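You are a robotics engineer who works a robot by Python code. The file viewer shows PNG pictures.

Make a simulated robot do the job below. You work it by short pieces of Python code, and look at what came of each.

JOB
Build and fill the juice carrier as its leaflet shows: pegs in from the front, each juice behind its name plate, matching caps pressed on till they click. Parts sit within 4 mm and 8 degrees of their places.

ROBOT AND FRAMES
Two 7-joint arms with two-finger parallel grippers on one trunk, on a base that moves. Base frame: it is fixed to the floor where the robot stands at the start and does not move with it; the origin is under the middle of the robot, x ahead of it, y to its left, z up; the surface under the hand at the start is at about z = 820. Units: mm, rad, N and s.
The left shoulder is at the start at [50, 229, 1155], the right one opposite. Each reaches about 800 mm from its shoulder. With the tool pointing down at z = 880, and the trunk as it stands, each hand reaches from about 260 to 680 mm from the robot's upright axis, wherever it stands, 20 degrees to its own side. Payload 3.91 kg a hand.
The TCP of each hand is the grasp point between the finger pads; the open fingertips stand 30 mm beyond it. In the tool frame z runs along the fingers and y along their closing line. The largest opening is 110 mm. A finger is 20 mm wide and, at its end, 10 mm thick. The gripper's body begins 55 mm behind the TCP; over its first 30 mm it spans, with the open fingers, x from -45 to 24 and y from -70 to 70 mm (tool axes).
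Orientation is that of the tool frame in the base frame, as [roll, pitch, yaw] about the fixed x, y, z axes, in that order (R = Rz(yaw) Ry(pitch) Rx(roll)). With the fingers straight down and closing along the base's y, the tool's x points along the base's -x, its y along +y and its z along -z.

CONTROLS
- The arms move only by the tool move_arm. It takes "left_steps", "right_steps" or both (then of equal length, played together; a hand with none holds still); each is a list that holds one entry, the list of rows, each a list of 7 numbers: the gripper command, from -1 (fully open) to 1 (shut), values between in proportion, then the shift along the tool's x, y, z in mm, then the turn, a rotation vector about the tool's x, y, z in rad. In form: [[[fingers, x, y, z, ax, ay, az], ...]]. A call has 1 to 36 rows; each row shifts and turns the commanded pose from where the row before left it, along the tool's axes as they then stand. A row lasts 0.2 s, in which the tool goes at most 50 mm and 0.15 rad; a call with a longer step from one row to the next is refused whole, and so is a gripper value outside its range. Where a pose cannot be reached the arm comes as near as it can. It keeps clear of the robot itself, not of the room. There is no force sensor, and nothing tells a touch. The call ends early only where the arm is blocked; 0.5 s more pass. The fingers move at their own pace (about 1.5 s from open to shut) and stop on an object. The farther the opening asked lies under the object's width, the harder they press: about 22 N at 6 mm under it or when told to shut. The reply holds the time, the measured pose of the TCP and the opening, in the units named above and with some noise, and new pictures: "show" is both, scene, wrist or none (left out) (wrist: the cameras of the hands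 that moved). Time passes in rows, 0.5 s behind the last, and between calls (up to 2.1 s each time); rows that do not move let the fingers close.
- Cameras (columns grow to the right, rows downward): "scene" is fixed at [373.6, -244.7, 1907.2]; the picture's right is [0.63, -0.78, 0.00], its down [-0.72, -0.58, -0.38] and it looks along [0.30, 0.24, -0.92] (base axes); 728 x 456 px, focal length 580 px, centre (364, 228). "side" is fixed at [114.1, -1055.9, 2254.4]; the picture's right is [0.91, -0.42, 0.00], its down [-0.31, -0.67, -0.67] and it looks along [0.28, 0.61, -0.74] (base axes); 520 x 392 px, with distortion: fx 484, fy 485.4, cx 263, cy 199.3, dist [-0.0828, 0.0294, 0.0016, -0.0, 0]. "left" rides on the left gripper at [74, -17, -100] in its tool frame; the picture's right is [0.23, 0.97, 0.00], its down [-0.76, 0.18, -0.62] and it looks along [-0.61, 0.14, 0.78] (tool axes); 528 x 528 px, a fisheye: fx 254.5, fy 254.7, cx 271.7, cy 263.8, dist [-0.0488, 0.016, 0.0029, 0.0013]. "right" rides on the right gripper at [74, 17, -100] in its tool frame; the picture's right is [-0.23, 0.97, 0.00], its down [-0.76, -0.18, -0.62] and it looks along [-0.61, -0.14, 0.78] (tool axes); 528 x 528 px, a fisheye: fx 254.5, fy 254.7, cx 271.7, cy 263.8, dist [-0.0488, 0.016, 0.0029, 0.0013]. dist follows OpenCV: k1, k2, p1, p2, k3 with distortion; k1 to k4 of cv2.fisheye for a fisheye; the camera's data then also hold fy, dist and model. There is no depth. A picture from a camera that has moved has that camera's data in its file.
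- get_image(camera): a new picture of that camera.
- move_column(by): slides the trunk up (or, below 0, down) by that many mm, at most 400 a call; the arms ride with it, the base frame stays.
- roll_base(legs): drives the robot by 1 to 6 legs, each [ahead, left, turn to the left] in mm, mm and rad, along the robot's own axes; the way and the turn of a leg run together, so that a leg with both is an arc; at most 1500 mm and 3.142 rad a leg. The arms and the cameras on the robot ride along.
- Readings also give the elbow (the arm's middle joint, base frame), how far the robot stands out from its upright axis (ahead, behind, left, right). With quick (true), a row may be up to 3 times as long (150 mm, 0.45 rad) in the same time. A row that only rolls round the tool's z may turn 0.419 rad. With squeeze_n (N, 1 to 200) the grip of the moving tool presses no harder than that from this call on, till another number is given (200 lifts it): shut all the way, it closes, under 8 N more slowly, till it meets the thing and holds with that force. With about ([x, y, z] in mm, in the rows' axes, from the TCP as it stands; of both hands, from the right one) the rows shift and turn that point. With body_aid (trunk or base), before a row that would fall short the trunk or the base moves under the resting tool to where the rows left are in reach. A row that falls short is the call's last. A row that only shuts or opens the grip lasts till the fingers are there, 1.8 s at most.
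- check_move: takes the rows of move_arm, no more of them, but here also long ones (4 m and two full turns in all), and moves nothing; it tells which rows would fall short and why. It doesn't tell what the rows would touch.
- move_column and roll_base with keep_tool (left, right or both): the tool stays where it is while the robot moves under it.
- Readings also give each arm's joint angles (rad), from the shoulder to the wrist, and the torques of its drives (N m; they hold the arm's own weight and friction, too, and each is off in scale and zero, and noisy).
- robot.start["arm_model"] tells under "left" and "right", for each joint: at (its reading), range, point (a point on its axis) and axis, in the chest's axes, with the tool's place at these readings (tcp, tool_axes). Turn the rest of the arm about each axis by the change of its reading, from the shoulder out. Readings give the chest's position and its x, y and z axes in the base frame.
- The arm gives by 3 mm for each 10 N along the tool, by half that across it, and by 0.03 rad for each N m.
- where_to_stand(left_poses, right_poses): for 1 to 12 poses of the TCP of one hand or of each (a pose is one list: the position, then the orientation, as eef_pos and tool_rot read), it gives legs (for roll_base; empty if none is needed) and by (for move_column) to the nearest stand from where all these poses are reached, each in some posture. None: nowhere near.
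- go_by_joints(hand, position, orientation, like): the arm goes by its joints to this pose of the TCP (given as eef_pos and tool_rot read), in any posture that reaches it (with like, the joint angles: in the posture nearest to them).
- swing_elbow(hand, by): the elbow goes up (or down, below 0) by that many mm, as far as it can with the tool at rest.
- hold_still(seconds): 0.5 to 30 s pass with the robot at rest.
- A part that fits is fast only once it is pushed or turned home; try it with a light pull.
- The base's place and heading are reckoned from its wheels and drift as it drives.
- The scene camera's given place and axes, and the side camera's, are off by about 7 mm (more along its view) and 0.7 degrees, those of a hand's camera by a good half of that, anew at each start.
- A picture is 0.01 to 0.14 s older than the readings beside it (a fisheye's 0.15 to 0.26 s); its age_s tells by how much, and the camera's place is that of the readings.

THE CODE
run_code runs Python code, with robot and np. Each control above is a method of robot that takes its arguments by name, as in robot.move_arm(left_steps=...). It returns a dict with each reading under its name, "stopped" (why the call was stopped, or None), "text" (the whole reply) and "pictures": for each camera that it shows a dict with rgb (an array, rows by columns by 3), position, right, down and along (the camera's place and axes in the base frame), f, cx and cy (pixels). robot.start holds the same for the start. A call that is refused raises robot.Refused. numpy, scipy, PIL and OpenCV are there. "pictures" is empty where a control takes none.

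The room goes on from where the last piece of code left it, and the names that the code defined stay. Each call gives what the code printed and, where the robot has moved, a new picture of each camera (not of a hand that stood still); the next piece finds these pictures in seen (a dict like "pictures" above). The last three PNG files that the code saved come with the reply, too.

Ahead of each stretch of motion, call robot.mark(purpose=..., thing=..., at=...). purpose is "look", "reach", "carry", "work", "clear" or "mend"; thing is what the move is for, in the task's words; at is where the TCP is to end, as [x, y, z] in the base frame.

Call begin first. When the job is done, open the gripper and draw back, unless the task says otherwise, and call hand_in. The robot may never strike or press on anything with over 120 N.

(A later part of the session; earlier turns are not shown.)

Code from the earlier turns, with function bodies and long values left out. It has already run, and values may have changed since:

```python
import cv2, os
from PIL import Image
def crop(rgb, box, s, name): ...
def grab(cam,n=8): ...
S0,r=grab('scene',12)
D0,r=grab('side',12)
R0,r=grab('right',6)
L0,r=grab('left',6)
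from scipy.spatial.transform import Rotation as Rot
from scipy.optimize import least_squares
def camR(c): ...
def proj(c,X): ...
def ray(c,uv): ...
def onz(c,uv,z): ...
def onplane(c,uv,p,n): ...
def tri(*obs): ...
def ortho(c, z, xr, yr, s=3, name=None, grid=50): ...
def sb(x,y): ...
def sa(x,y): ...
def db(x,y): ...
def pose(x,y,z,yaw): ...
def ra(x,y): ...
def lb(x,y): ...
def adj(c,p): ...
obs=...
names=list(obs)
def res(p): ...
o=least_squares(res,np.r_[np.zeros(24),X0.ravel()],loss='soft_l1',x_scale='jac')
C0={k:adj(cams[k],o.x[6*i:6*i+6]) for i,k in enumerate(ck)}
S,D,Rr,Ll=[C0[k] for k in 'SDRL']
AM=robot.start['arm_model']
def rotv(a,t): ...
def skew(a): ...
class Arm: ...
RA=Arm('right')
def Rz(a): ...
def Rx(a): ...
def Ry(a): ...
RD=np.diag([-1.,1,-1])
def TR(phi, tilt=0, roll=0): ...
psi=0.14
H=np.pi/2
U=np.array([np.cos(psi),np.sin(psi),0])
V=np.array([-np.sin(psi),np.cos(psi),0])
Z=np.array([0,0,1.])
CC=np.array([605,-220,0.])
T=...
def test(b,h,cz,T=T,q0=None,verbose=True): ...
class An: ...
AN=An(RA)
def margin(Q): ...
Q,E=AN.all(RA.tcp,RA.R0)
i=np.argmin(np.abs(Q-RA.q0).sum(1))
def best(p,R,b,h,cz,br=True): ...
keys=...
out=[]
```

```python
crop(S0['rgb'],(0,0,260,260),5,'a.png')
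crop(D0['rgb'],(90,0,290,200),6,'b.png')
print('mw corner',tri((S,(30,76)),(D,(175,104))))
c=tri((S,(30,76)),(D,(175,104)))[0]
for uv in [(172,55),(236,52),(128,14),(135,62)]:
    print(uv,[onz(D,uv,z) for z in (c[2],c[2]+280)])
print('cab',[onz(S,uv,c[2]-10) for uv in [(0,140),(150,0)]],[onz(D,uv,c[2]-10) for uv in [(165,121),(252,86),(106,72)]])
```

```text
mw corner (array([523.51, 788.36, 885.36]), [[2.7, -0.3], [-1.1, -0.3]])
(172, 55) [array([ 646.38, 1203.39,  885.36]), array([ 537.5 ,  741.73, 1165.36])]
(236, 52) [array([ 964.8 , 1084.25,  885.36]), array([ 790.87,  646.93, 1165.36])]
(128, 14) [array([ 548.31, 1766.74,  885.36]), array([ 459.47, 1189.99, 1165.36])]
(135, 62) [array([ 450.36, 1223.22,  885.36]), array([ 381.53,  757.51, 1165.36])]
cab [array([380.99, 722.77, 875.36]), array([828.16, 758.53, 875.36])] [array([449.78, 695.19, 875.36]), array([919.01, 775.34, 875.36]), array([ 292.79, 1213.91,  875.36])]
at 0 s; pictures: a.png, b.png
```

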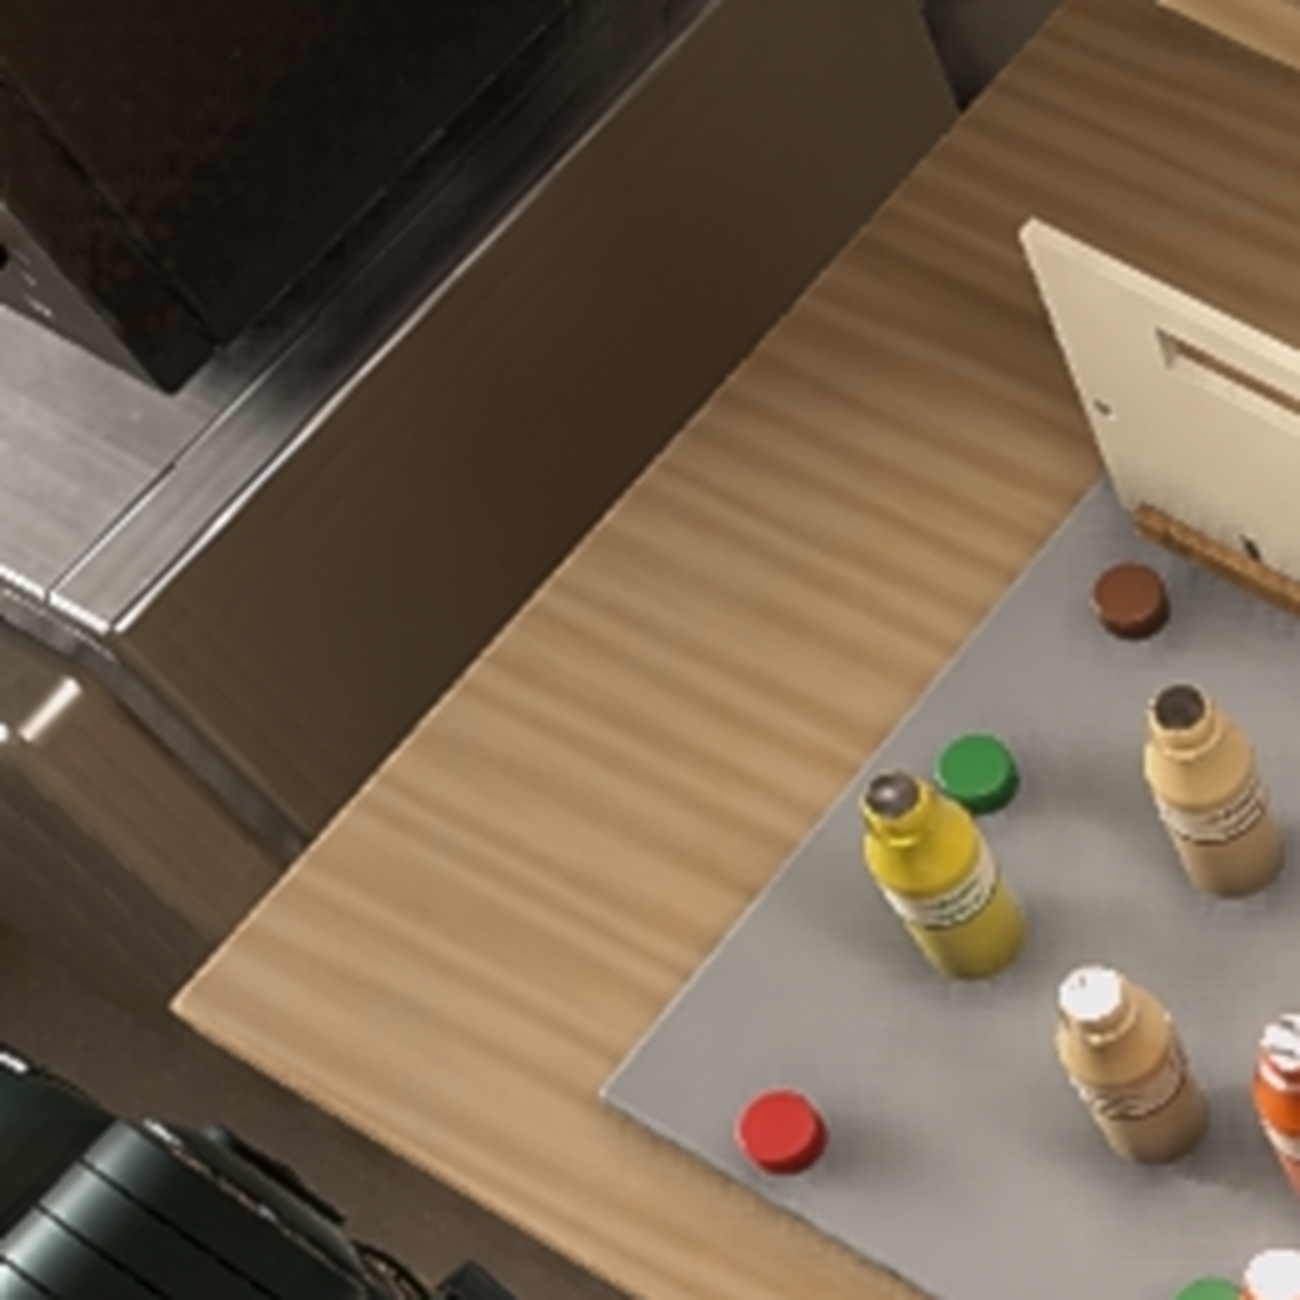

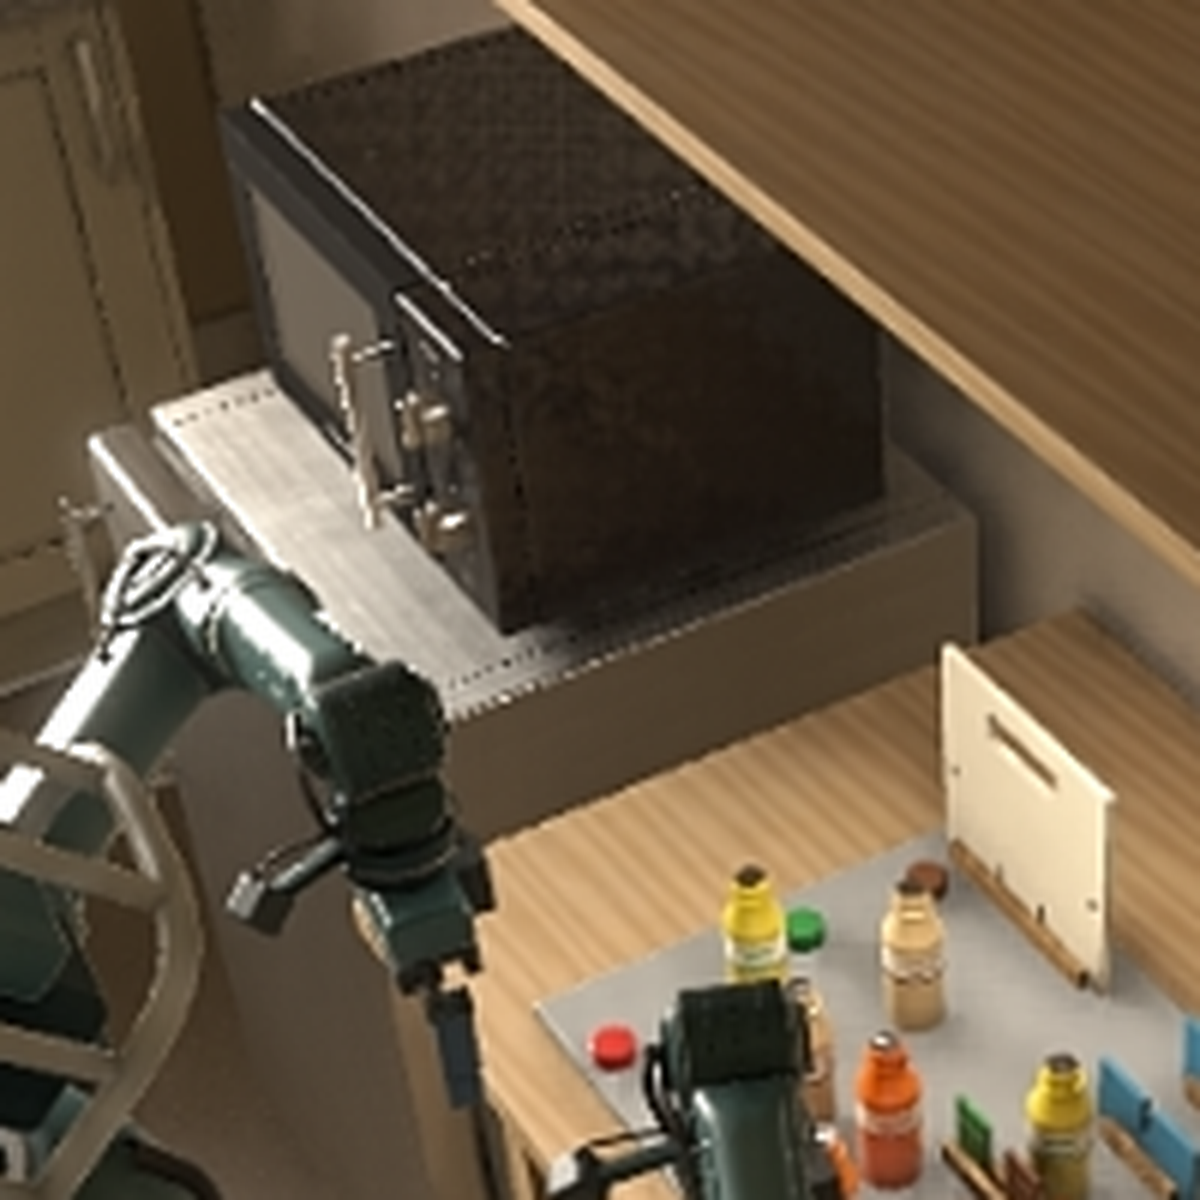

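```python
print('leg',onz(Ll,(348,155),0),onz(D,(192,257),0),onz(Rr,(406,103),0))
print('feet',onz(Rr,(288,8),20),onz(Rr,(295,40),20),onz(Rr,(312,40),20),onz(Ll,(235,22),20),onz(Ll,(228,55),20))
crop(R0['rgb'],(130,0,528,200),3.5,'a.png')
crop(L0['rgb'],(100,0,500,230),3.5,'b.png')
```

```text
leg [422.76 584.46   0.  ] [434.93 562.42   0.  ] [430.73 565.48   0.  ]
feet [-88.39  87.31  20.  ] [80.57 78.7  20.  ] [ 91.27 151.02  20.  ] [-98.88 -87.59  20.  ] [ 73.78 -79.88  20.  ]
at 0 s; pictures: a.png, b.png
```

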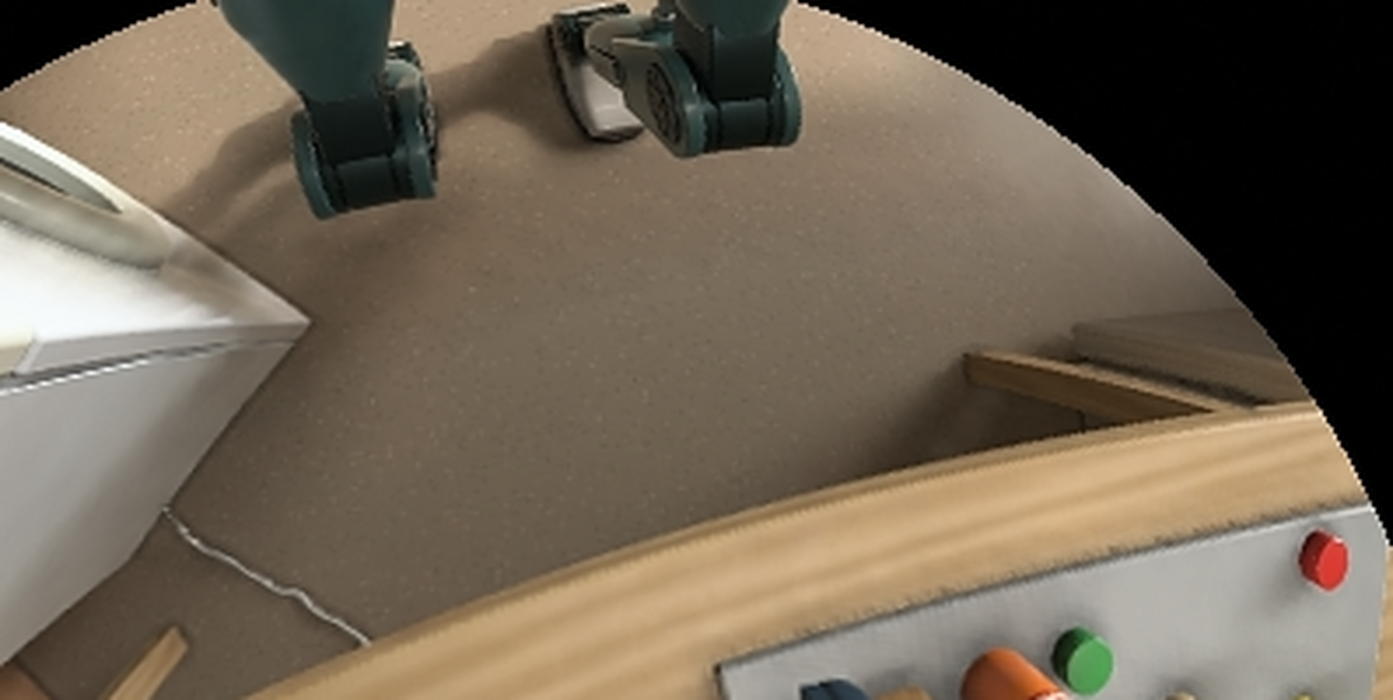

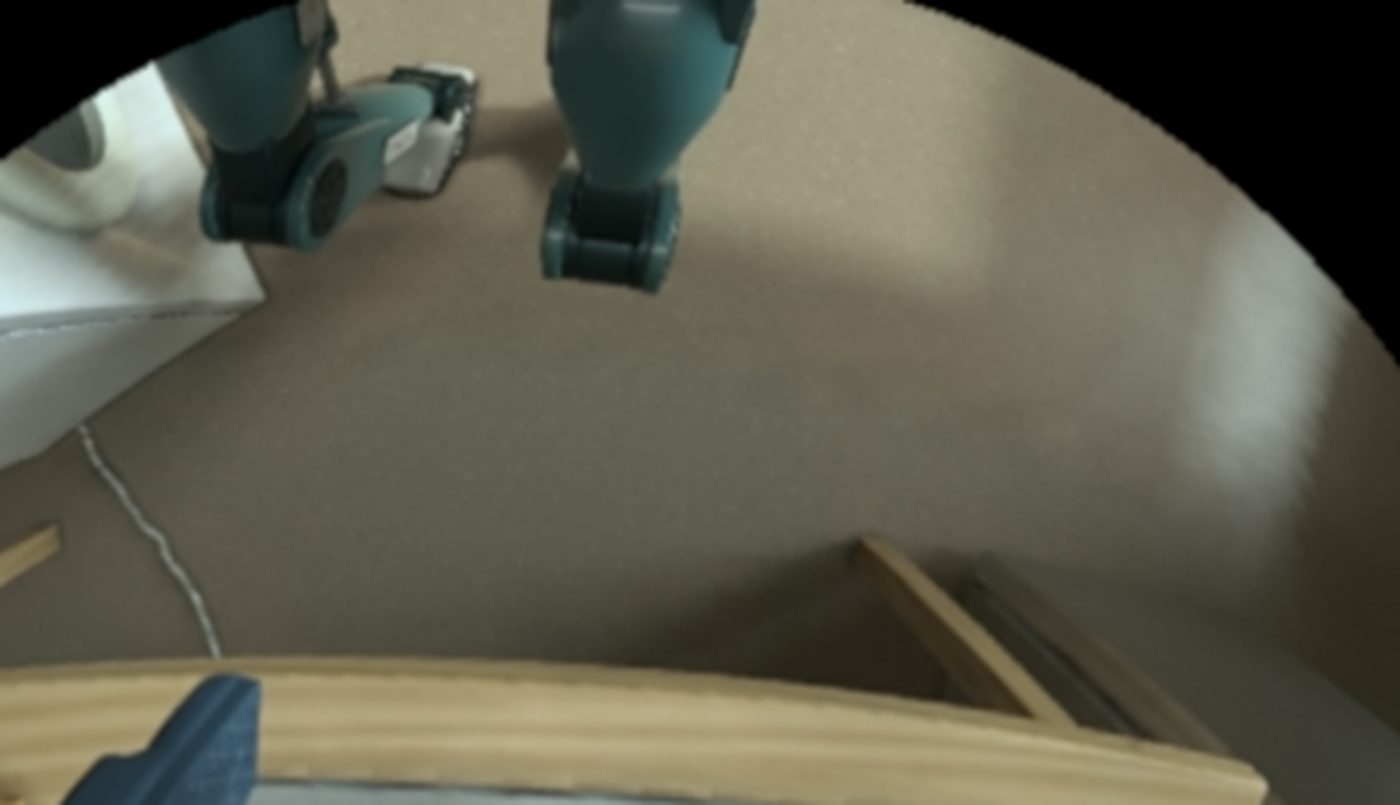

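```python
LOG=[]
def rec(r,tag=''):
    LOG.append((tag,{k:v for k,v in r.items() if k!='pictures'})); global last; last=r
    return r
def brief(r):
    print('t',r['clock'],'pos',r['right_eef_pos'],'rot',r['right_tool_rot'],'w',r['right_gripper_width'],'stopped',r['stopped'])
    print('   q',r['right_joint angles'],'tau',r['right_joint torques'],'elbow',r['right_elbow'],'chest',r['chest position'])
robot.mark(purpose='reach',thing='first divider',at=[742,108,890])
r=rec(robot.move_column(by=100,keep_tool='right'),'col'); print(r['text'])
r=rec(robot.roll_base(legs=[[211,248.5,0.292]]),'roll'); print(r['text'])
```

```text
clock: 2.1
left_eef_pos: [308.8, 170.8, 1212.9]
left_tool_rot: [3.141, 0.002, -3.141]
left_gripper_width: 110.1
left_joint angles: [1.78, 0.862, -1.225, 2.236, -1.136, 1.868, -1.676]
left_joint torques: [9.69, -1.37, 4.96, -3.63, 0.09, 0.04, 0.0]
left_elbow: [258.9, 450.2, 1305.4]
right_eef_pos: [402.5, -104.2, 1086.6]
right_tool_rot: [3.141, -0.001, -3.141]
right_gripper_width: 110.1
right_joint angles: [1.606, 0.613, -1.538, 1.95, -1.522, 1.609, -1.801]
right_joint torques: [14.4, 0.01, 5.92, -0.08, 0.29, 0.09, 0.0]
right_elbow: [314.8, -391.0, 1263.1]
trunk travel left (down, up): [-475.0, 28.0]
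robot x, y, heading: [-0.0, 3.1, 0.008]
stands out: [448.0, 295.0, 518.0, 448.0]
chest position: [-0.5, 0.1, 1254.4]
chest axes: [[1.0, 0.0, 0.0001], [0.0, 1.0, 0.0], [-0.0001, 0.0, 1.0]]
clock: 4.9
left_eef_pos: [421.3, 526.0, 1212.1]
left_tool_rot: [3.142, 0.0, -2.853]
left_gripper_width: 110.1
left_joint angles: [1.78, 0.862, -1.225, 2.236, -1.134, 1.869, -1.676]
left_joint torques: [9.78, -1.41, 4.66, -3.31, -0.05, -0.01, 0.05]
left_elbow: [294.3, 781.5, 1305.2]
right_eef_pos: [589.4, 288.7, 1088.8]
right_tool_rot: [3.14, -0.001, -2.855]
right_gripper_width: 110.1
right_joint angles: [1.607, 0.613, -1.536, 1.95, -1.522, 1.611, -1.801]
right_joint torques: [13.52, -0.17, 5.8, 0.01, 0.17, -0.1, -0.01]
right_elbow: [586.3, -10.0, 1265.3]
trunk travel left (down, up): [-475.0, 28.0]
robot x, y, heading: [172.9, 275.5, 0.286]
stands out: [448.0, 295.0, 518.0, 449.0]
chest position: [173.2, 273.3, 1255.2]
chest axes: [[0.9591, 0.2832, 0.0004], [-0.2832, 0.9591, 0.0006], [-0.0002, -0.0007, 1.0]]
at 5 s; pictures: scene, right, left, side
```

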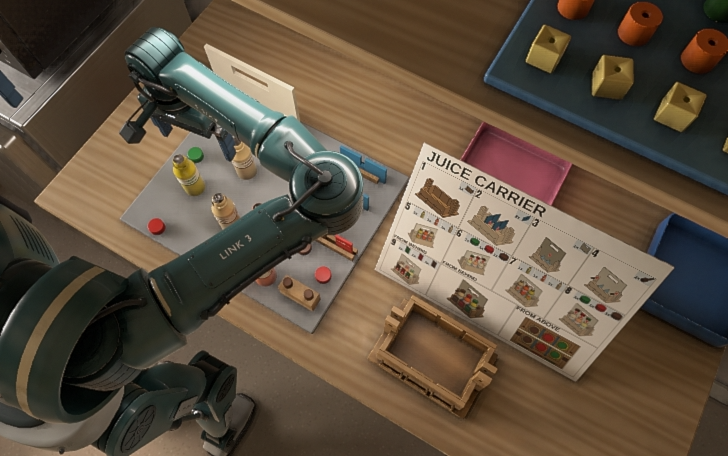

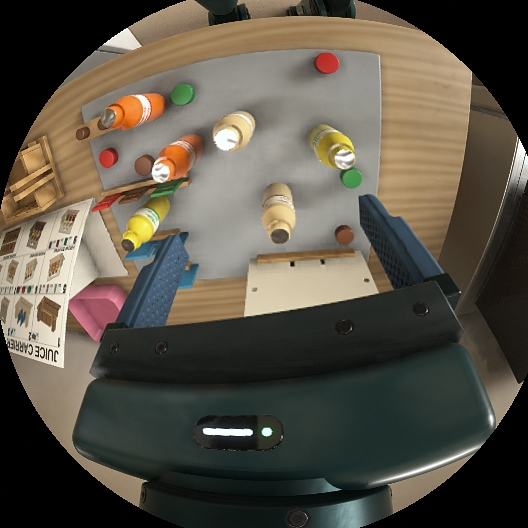

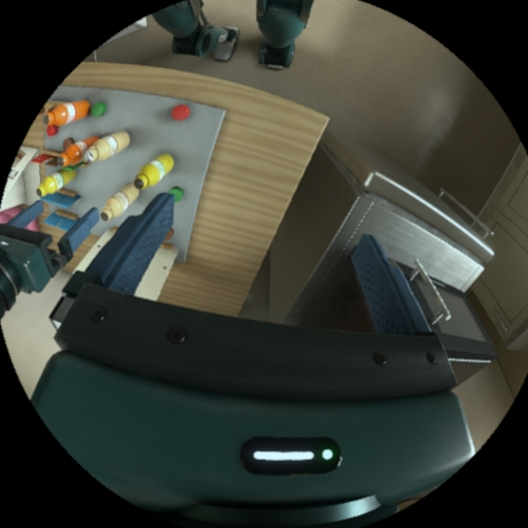

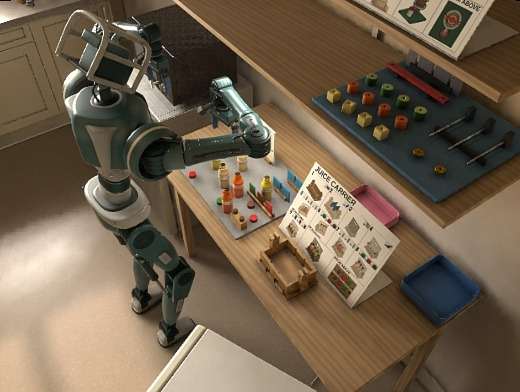

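```python
VW={}
def eef(r=None):
    r=r or last
    return np.array(r['right_eef_pos'],float),Rot.from_euler('xyz',r['right_tool_rot']).as_matrix()
def fkw(r=None):
    r=r or last
    x,R,P,A=RA.fk(np.array(r['right_joint angles'])); C=np.array(r['chest axes']).T
    return C@x+r['chest position'],C@R
def view(name,n=4):
    p,_=grab('right',n); p['eef']=eef(); p['read']={k:v for k,v in last.items() if k!='pictures'}; VW[name]=p; return p
v=view('v1')
p,R=eef(); print(R.T@(v['position']-p),(camR(v)@R).round(4).tolist())
p0,R0_=eef(robot.start); print(R0_.T@(R0['position']-p0),(camR(R0)@R0_).round(4).tolist())
print(fkw()[0],p,fkw(robot.start)[0],p0)
print(seen['right']['position'],last['pictures'].keys())
def mark(c,pts,box,s,name,col=(0,255,255),lines=None):
    x0,y0,x1,y1=box
    im=np.array(Image.fromarray(c['rgb']).crop(box).resize((int((x1-x0)*s),int((y1-y0)*s)),Image.LANCZOS))
    f=lambda X:((proj(c,np.array(X,float))-[x0,y0]+0.5)*s)
    for X in pts:
        q=f(X); cv2.drawMarker(im,(int(q[0]),int(q[1])),col,cv2.MARKER_CROSS,9,1)
    for L in (lines or []):
        L=np.array(L,float); Q=np.concatenate([np.linspace(L[i],L[i+1],8) for i in range(len(L)-1)])
        cv2.polylines(im,[np.round((f(Q)-0.5)*16).astype(np.int32)],False,col,1,cv2.LINE_AA,4)
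    if name: Image.fromarray(im).save(name)
    return im
X1=dict(zip(names,o.x[24:].reshape(-1,3)))
mark(v,list(X1.values()),(0,30,400,330),4,'a.png');
```

```text
[ 74.54  16.78 -99.7 ] [[-0.2255, 0.9742, 0.0014], [-0.7622, -0.1755, -0.6231], [-0.6068, -0.1416, 0.7821]]
[  74.39   18.7  -100.1 ] [[-0.2283, 0.9736, 0.001], [-0.7609, -0.1777, -0.624], [-0.6074, -0.1432, 0.7814]]
[ 589.3   288.   1088.75] [ 589.4  288.7 1088.8] [ 403.77 -103.29 1089.4 ] [ 403.7 -104.  1088.2]
[ 513.3  283.6 1188.6] dict_keys(['scene'])
at 5 s; pictures: a.png
```

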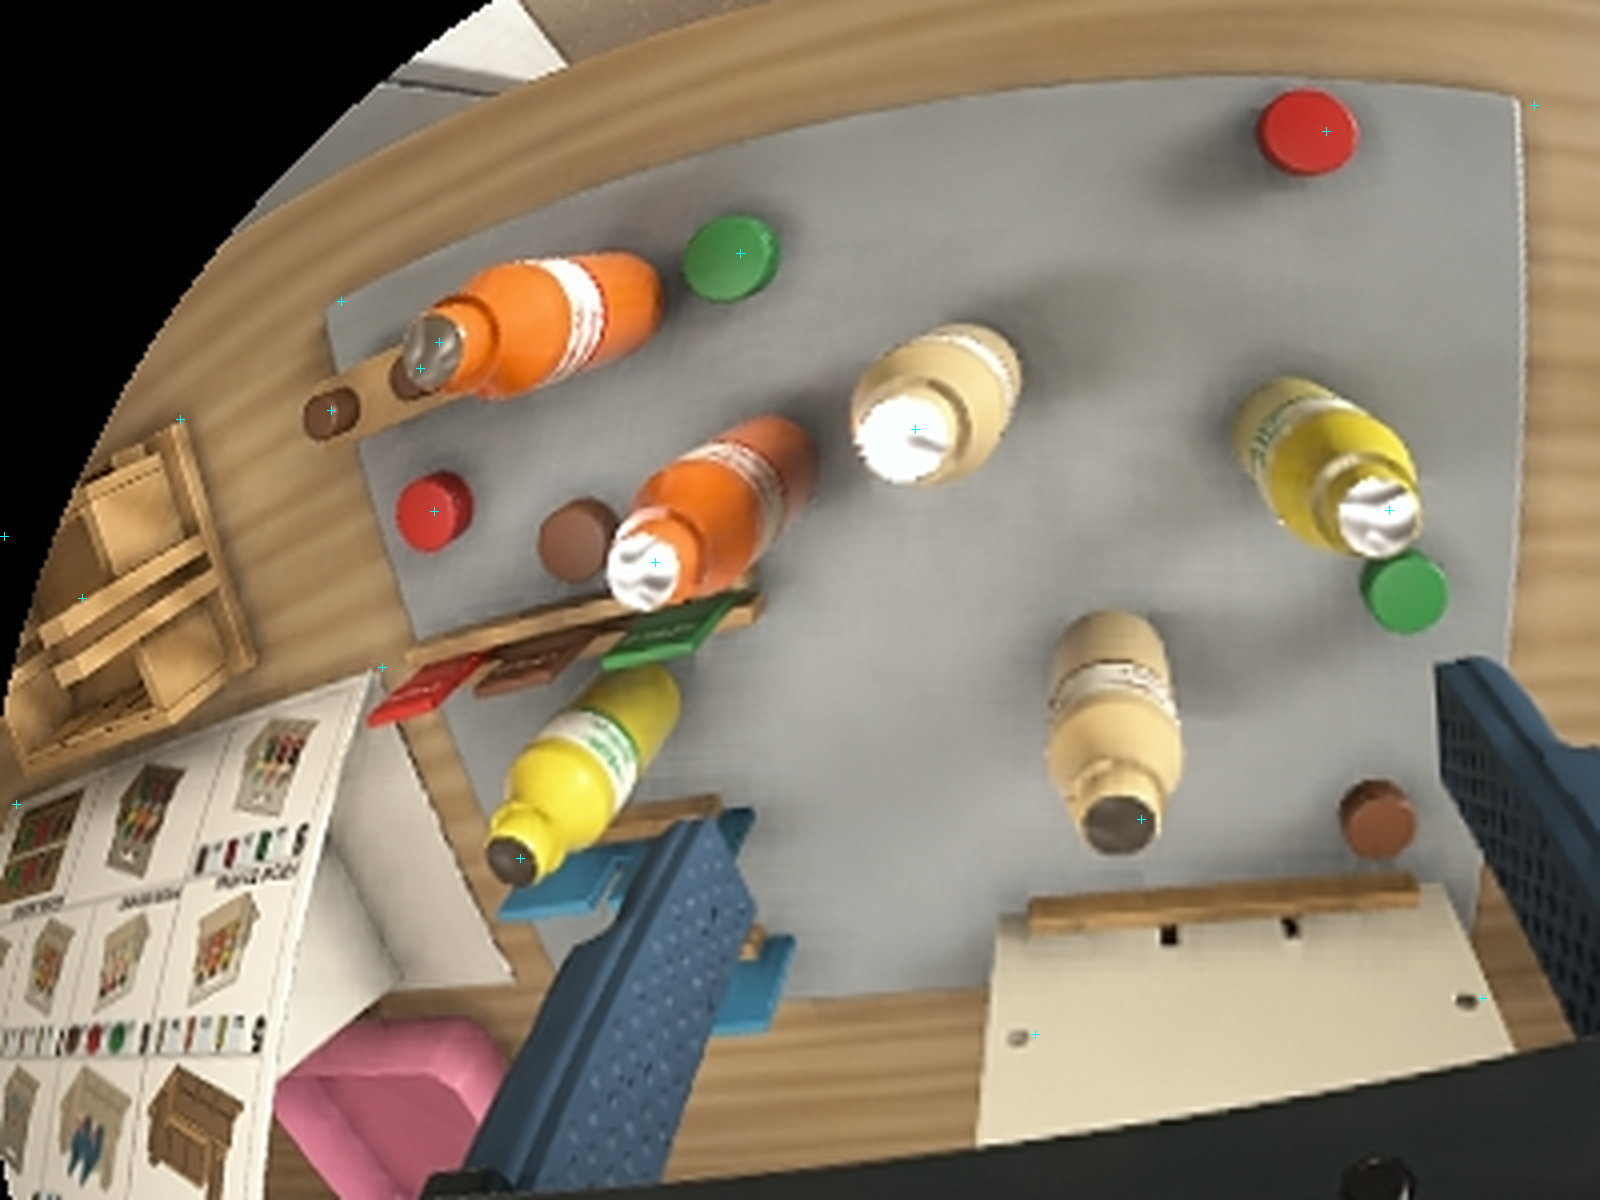

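```python
def zz(c,box,s,name=None,step=10):
    x0,y0,x1,y1=box
    im=np.array(Image.fromarray(c['rgb']).crop(box).resize((int((x1-x0)*s),int((y1-y0)*s)),Image.LANCZOS))
    if name: Image.fromarray(im).save(name)
    return lambda x,y:(x0+x/s-0.5,y0+y/s-0.5)
fS=zz(S0,(270,130,400,270),10,'a.png'); fD=zz(D0,(235,155,315,230),16,'b.png')
fv=zz(VW['v1'],(80,160,220,300),9,'c.png')
```

```text
at 5 s; pictures: a.png, b.png, c.png
```

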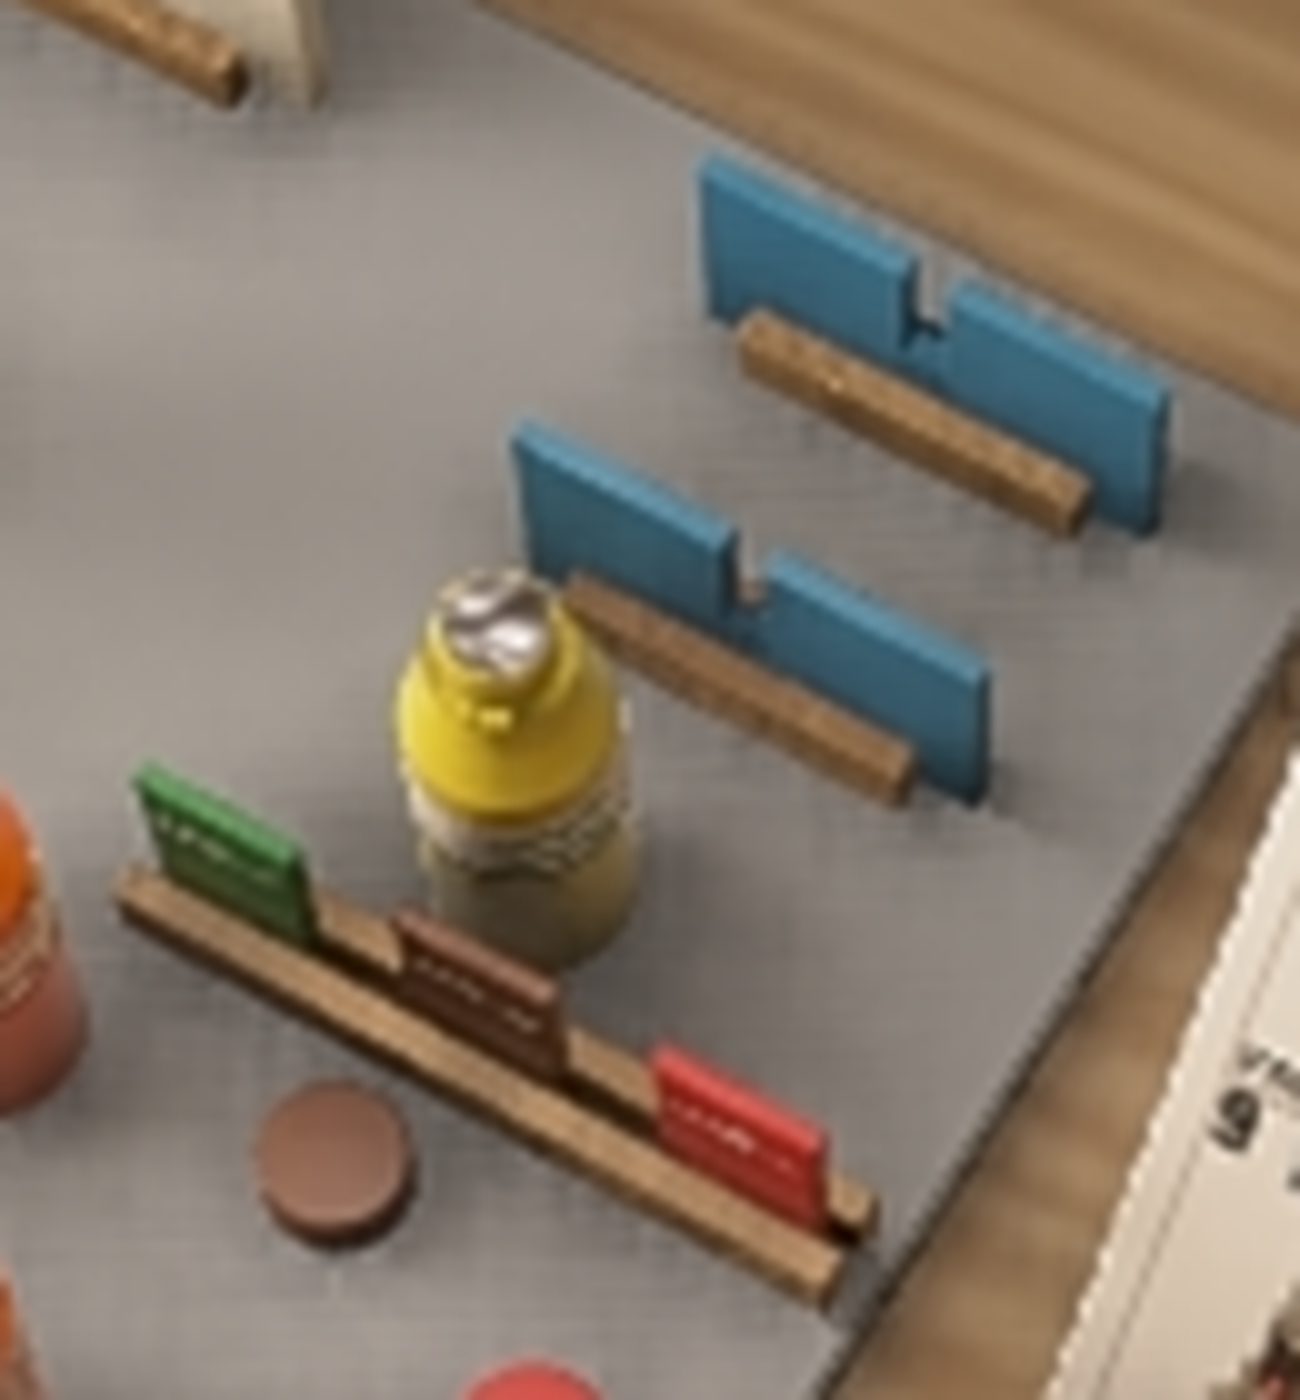

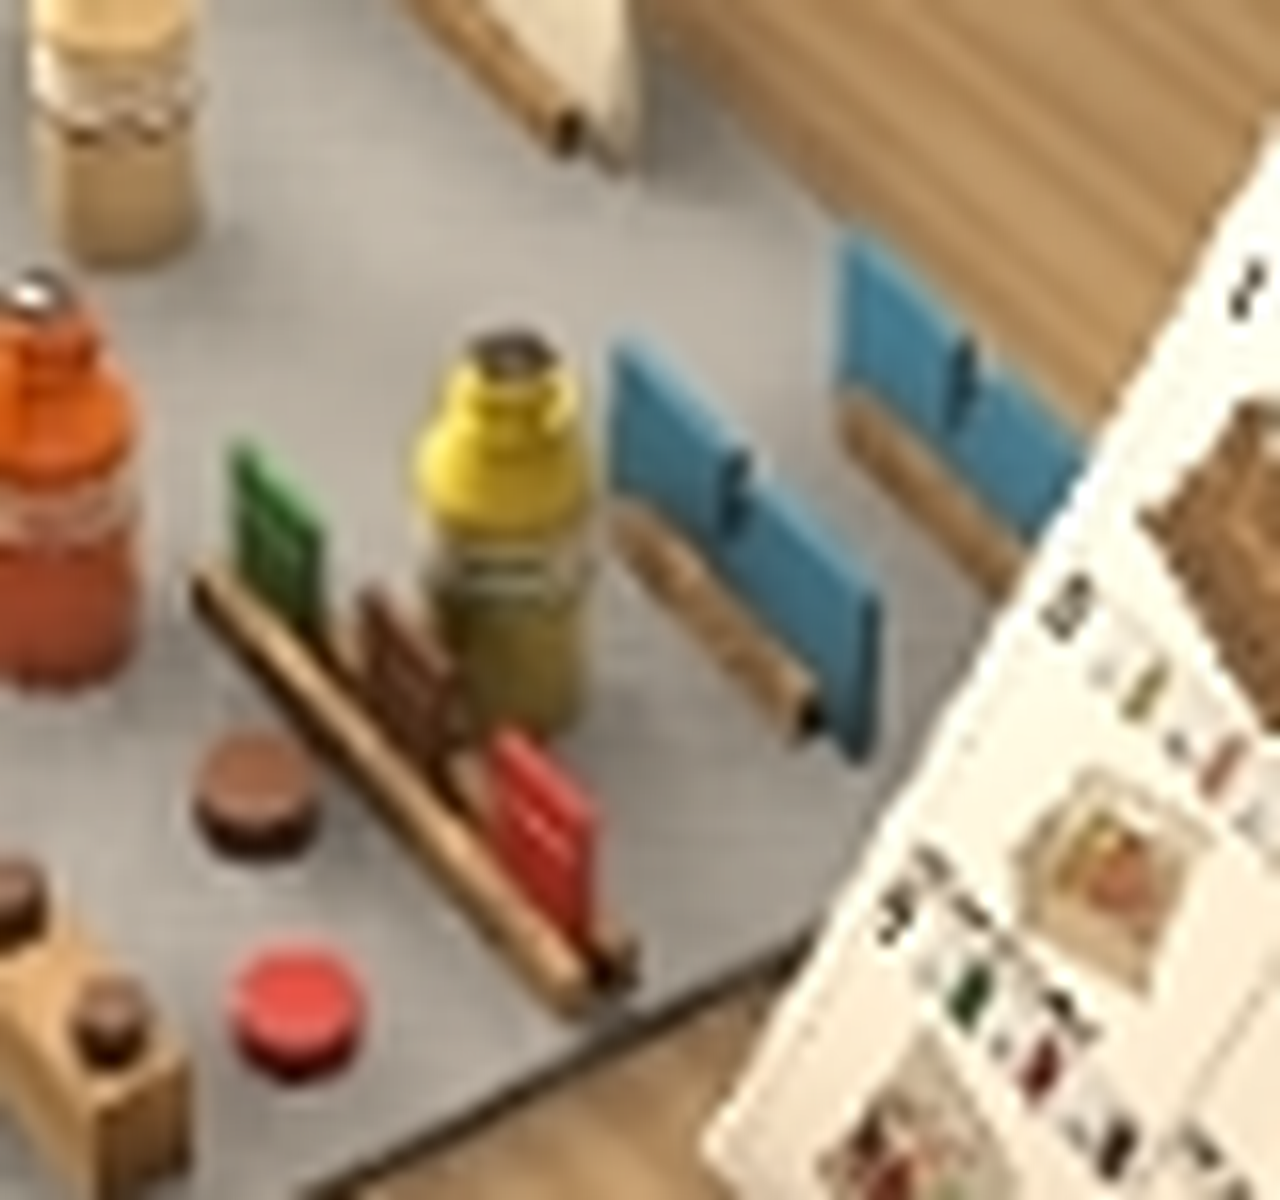

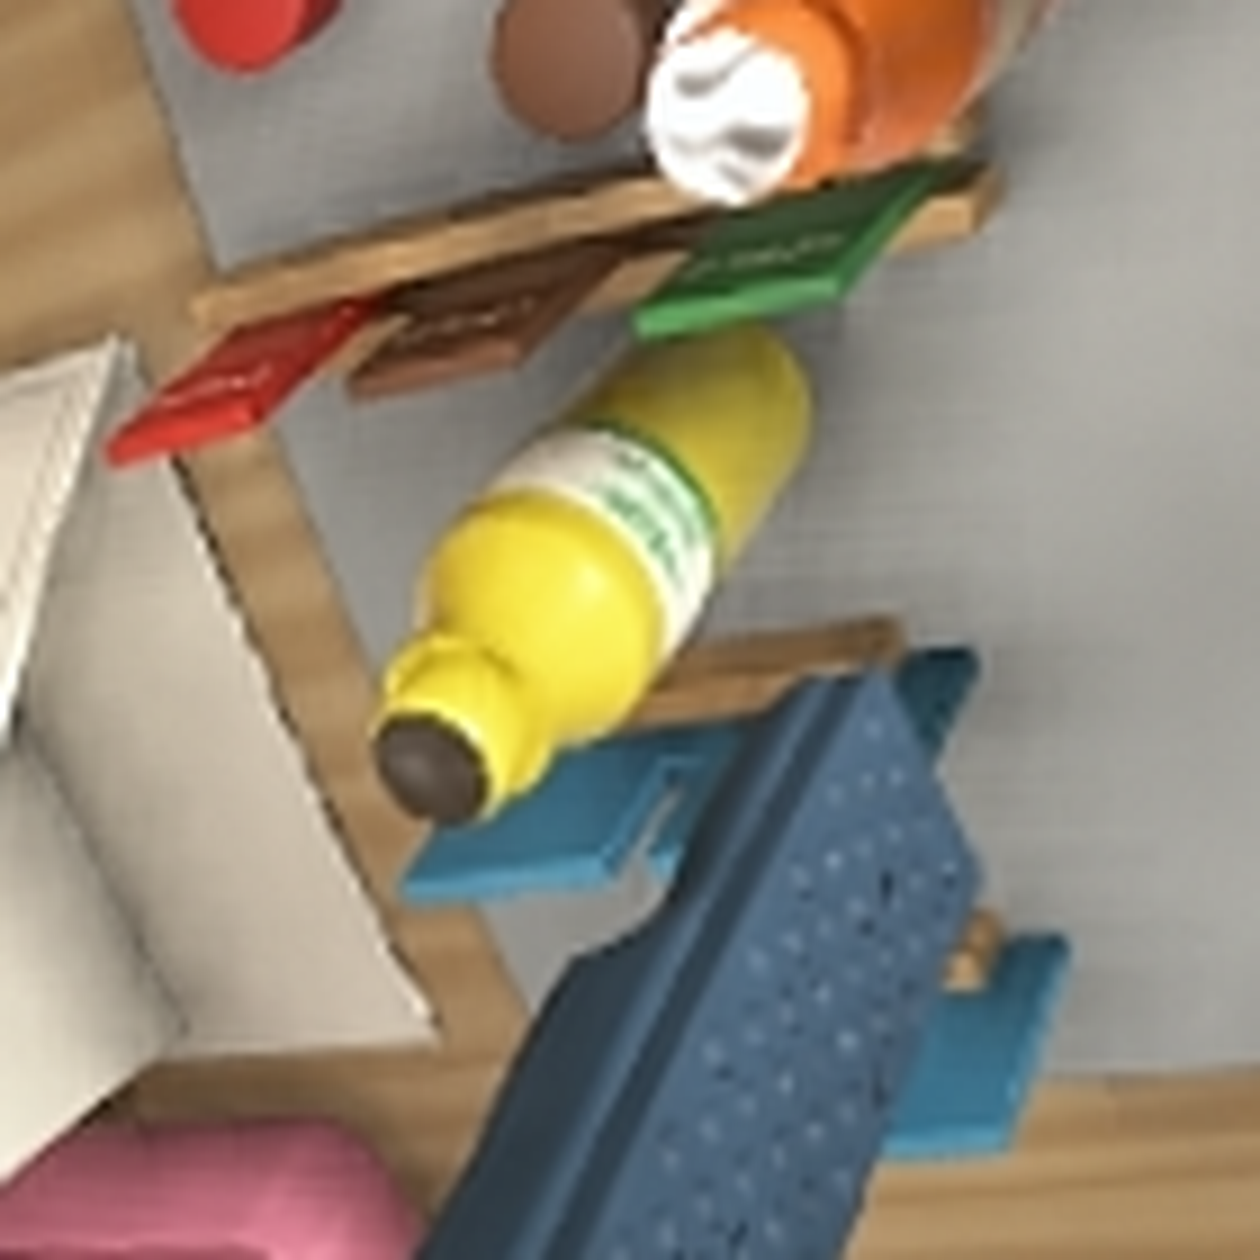

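```python
CAMT=np.array([74.4,17.3,-100.0])
FIX=dict(S=S0,D=D0,R=R0,L=L0)
def addobs(view,f,d):
    for n,xy in d.items(): obs.setdefault(n,{})[view]=f(*xy)
f1=lambda x,y:(x/4-0.5,30+y/4-0.5)
addobs('v1',f1,dict(bholeL=(1467,1001),bholeR=(1018,1038),matFL=(1517,99),matFR=(327,314),redcap=(1310,133),greencap=(724,261),redcap2=(427,515),peg2=(322,416),yeltop=(1377,517),yel2top=(511,860),or1top=(430,352),or2top=(643,572),be1top=(903,439),be2top=(1119,825),leafBL=(373,670),crFLb=(176,425),greencap2=(1406,594),browncap=(1379,826),browncap2=(573,543)))
addobs('S',sb,dict(greencap2=(340,494),browncap=(464,356),browncap2=(773,861)))
addobs('D',db,dict(greencap2=(323,383),browncap=(447,337),browncap2=(486,682)))
addobs('S',fS,dict(d1L=(520,430),d1R=(983,670),d2L=(706,163),d2R=(1163,397),pgL=(146,772),pgR=(295,852),pbL=(402,918),pbR=(553,993),prL=(662,1051),prR=(820,1135)))
addobs('D',fD,dict(d1L=(622,346),d1R=(866,595),d2L=(850,240),pgL=(240,448),pgR=(315,528),prL=(505,738),prR=(588,812)))
addobs('v1',fv,dict(d1R=(405,887),d2L=(1007,1145),pgL=(835,290),pgR=(642,325),pbL=(513,358),pbR=(353,392),prL=(250,420),prR=(112,455)))
HE=np.zeros(6); PF={k:np.zeros(6) for k in FIX}; PV={}; PT={}
def wcam(c,he=None,pv=None):
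    # hand view with the mounting correction (camera axes) and a small own correction
    he=HE if he is None else he
    R=camR(c); d=adj(c,np.r_[R.T@he[:3],R.T@he[3:]])
    return d if pv is None else adj(d,pv)
def cam(k):
    return adj(FIX[k],PF[k]) if k in FIX else wcam(VW[k],HE,PV.get(k))
from scipy.sparse import lil_matrix
def BA(sp=0.35,sr=0.001,show=True,extra=None,only=None):
    global HE
    vs=sorted({k for d in obs.values() for k in d if k not in FIX}); fk_=list(FIX)
    ns=[n for n in obs if len(obs[n])>1]
    X=np.array([PT[n] if n in PT else tri(*[(cam(k),uv) for k,uv in obs[n].items()])[0] for n in ns])
    allv=fk_+vs; idx={k:[i for i,n in enumerate(ns) if k in obs[n]] for k in allv}; UV={k:np.array([obs[ns[i]][k] for i in idx[k]]).reshape(-1,2) for k in allv}
    n0=6+6*len(allv)
    def res(p):
        he=p[:6]; X=p[n0:].reshape(-1,3); r=[he[:3]/3,he[3:]/0.005]
        for j,k in enumerate(allv):
            q=p[6+6*j:12+6*j]
            c=adj(FIX[k],q) if k in FIX else wcam(VW[k],he,q)
            r.append(q/(np.r_[[8]*3,[0.015]*3] if k in FIX else np.r_[[sp]*3,[sr]*3]))
            r.append(((proj(c,X[idx[k]])-UV[k])/(0.5 if k in 'DL' else 0.35)).ravel())
        if extra: r.append(extra(he))
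        return np.concatenate(r)
    p=np.r_[HE,np.concatenate([PF[k] if k in FIX else PV.get(k,np.zeros(6)) for k in allv]),X.ravel()]
    o=least_squares(res,p,loss='soft_l1',f_scale=1.5,x_scale='jac',max_nfev=30)
    HE=o.x[:6]
    for j,k in enumerate(allv): (PF if k in FIX else PV)[k]=o.x[6+6*j:12+6*j]
    for n,x in zip(ns,o.x[n0:].reshape(-1,3)): PT[n]=x
    cov=np.linalg.inv(o.jac.T@o.jac); sd=np.sqrt(np.diag(cov))
    print('cost',round(o.cost,1),'HE',HE[:3],np.degrees(HE[3:]),'+-',sd[:3],np.degrees(sd[3:6]))
    for k in vs: print(' ',k,PV[k][:3],np.degrees(PV[k][3:]))
    for i,n in enumerate(ns):
        e={k:np.round(proj(cam(k),PT[n])-uv,1).tolist() for k,uv in obs[n].items()}
        bad={k:x for k,x in e.items() if np.hypot(*x)>0.9}
        if (show and (only is None or any(n.startswith(s) for s in only))) or bad: print('%-10s'%n,PT[n],'+-',sd[n0+3*i:n0+3*i+3].round(1),bad or '')
BA()
```

```text
cost 32.0 HE [ 0.52 -0.29 -0.77] [-0.02  0.09  0.06] +- [2.72 2.61 2.71] [0.23 0.23 0.22]
  v1 [-0.01  0.01  0.01] [ 0. -0.  0.]
boardTL    [ 757.56  455.54 1015.03] +- [5.3 8.  9.5] 
boardTR    [ 789.04  260.94 1012.97] +- [3.5 3.3 3.6] 
bholeL     [757.11 447.25 910.5 ] +- [3.8 3.8 4.1] 
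bholeR     [783.39 273.77 911.35] +- [3.6 3.3 3.7] 
matFL      [422.76 426.35 830.71] +- [3.2 3.6 4.2] 
matFR      [492.05 -24.52 829.43] +- [3.3 3.1 3.7] {'v1': [0.1, -1.4]}
redcap     [456.57 351.51 844.98] +- [3.1 3.3 3.8] 
greencap   [506.98 164.52 847.58] +- [3.1 3.  3.6] 
redcap2    [588.42  29.57 847.42] +- [3.2 3.1 3.7] 
peg2       [534.63  15.33 886.18] +- [3.1 3.  3.5] 
peg1       [527.93  59.93 885.98] +- [3.1 3.  3.7] 
yeltop     [567.09 357.54 951.92] +- [3.1 3.3 4.2] 
yel2top    [680.99 109.27 951.  ] +- [3.2 3.  3.4] 
or1top     [519.4  115.09 951.33] +- [2.9 2.9 3.2] 
or2top     [588.29 173.95 950.72] +- [3.  2.9 3.3] 
be1top     [556.22 243.63 950.85] +- [2.9 2.9 3.3] 
be2top     [661.73 301.82 950.51] +- [3.2 3.1 3.5] 
leafTL     [ 813.1   -13.63 1085.63] +- [4.1 3.5 5.5] 
leafTR     [ 877.59 -429.2  1084.49] +- [4.4 4.1 4.9] 
leafBR     [ 727.84 -452.77  826.22] +- [4.5 4.2 5.8] 
leafBL     [662.97 -36.54 826.43] +- [3.5 3.3 3.9] 
crFRb      [ 547.69 -331.02  828.21] +- [3.9 3.8 5.4] 
crFLb      [ 521.51 -134.38  830.7 ] +- [3.4 3.3 3.9] 
postL      [ 578.19 -137.26  912.25] +- [3.4 3.2 3.8] 
postR      [ 600.55 -312.14  909.6 ] +- [3.7 3.7 4.1] 
shelfmat   [ 706.22 -120.03 1456.02] +- [4.1 3.6 4.8] 
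greencap2  [618.21 405.14 849.53] +- [3.4 3.8 5. ] 
browncap   [719.98 416.25 845.76] +- [3.8 3.8 4.7] 
browncap2  [607.73  97.59 847.37] +- [3.2 3.1 3.7] 
d1L        [735.98 156.13 888.68] +- [4.  4.1 6.8] 
d1R        [750.81  51.42 892.26] +- [3.5 3.2 3.7] 
d2L        [805.2  166.25 890.73] +- [3.6 3.3 3.9] 
pgL        [634.24 161.74 893.48] +- [3.2 3.  3.6] 
pgR        [639.15 128.54 893.44] +- [3.2 3.  3.5] 
pbL        [642.89 104.29 893.79] +- [3.2 3.1 3.6] 
pbR        [647.92  71.63 894.  ] +- [3.2 3.1 3.6] 
prL        [651.9   48.1  893.77] +- [3.2 3.1 3.6] 
prR        [656.92  14.44 894.72] +- [3.3 3.1 3.6]
at 5 s; pictures: none, as the robot has not moved
```

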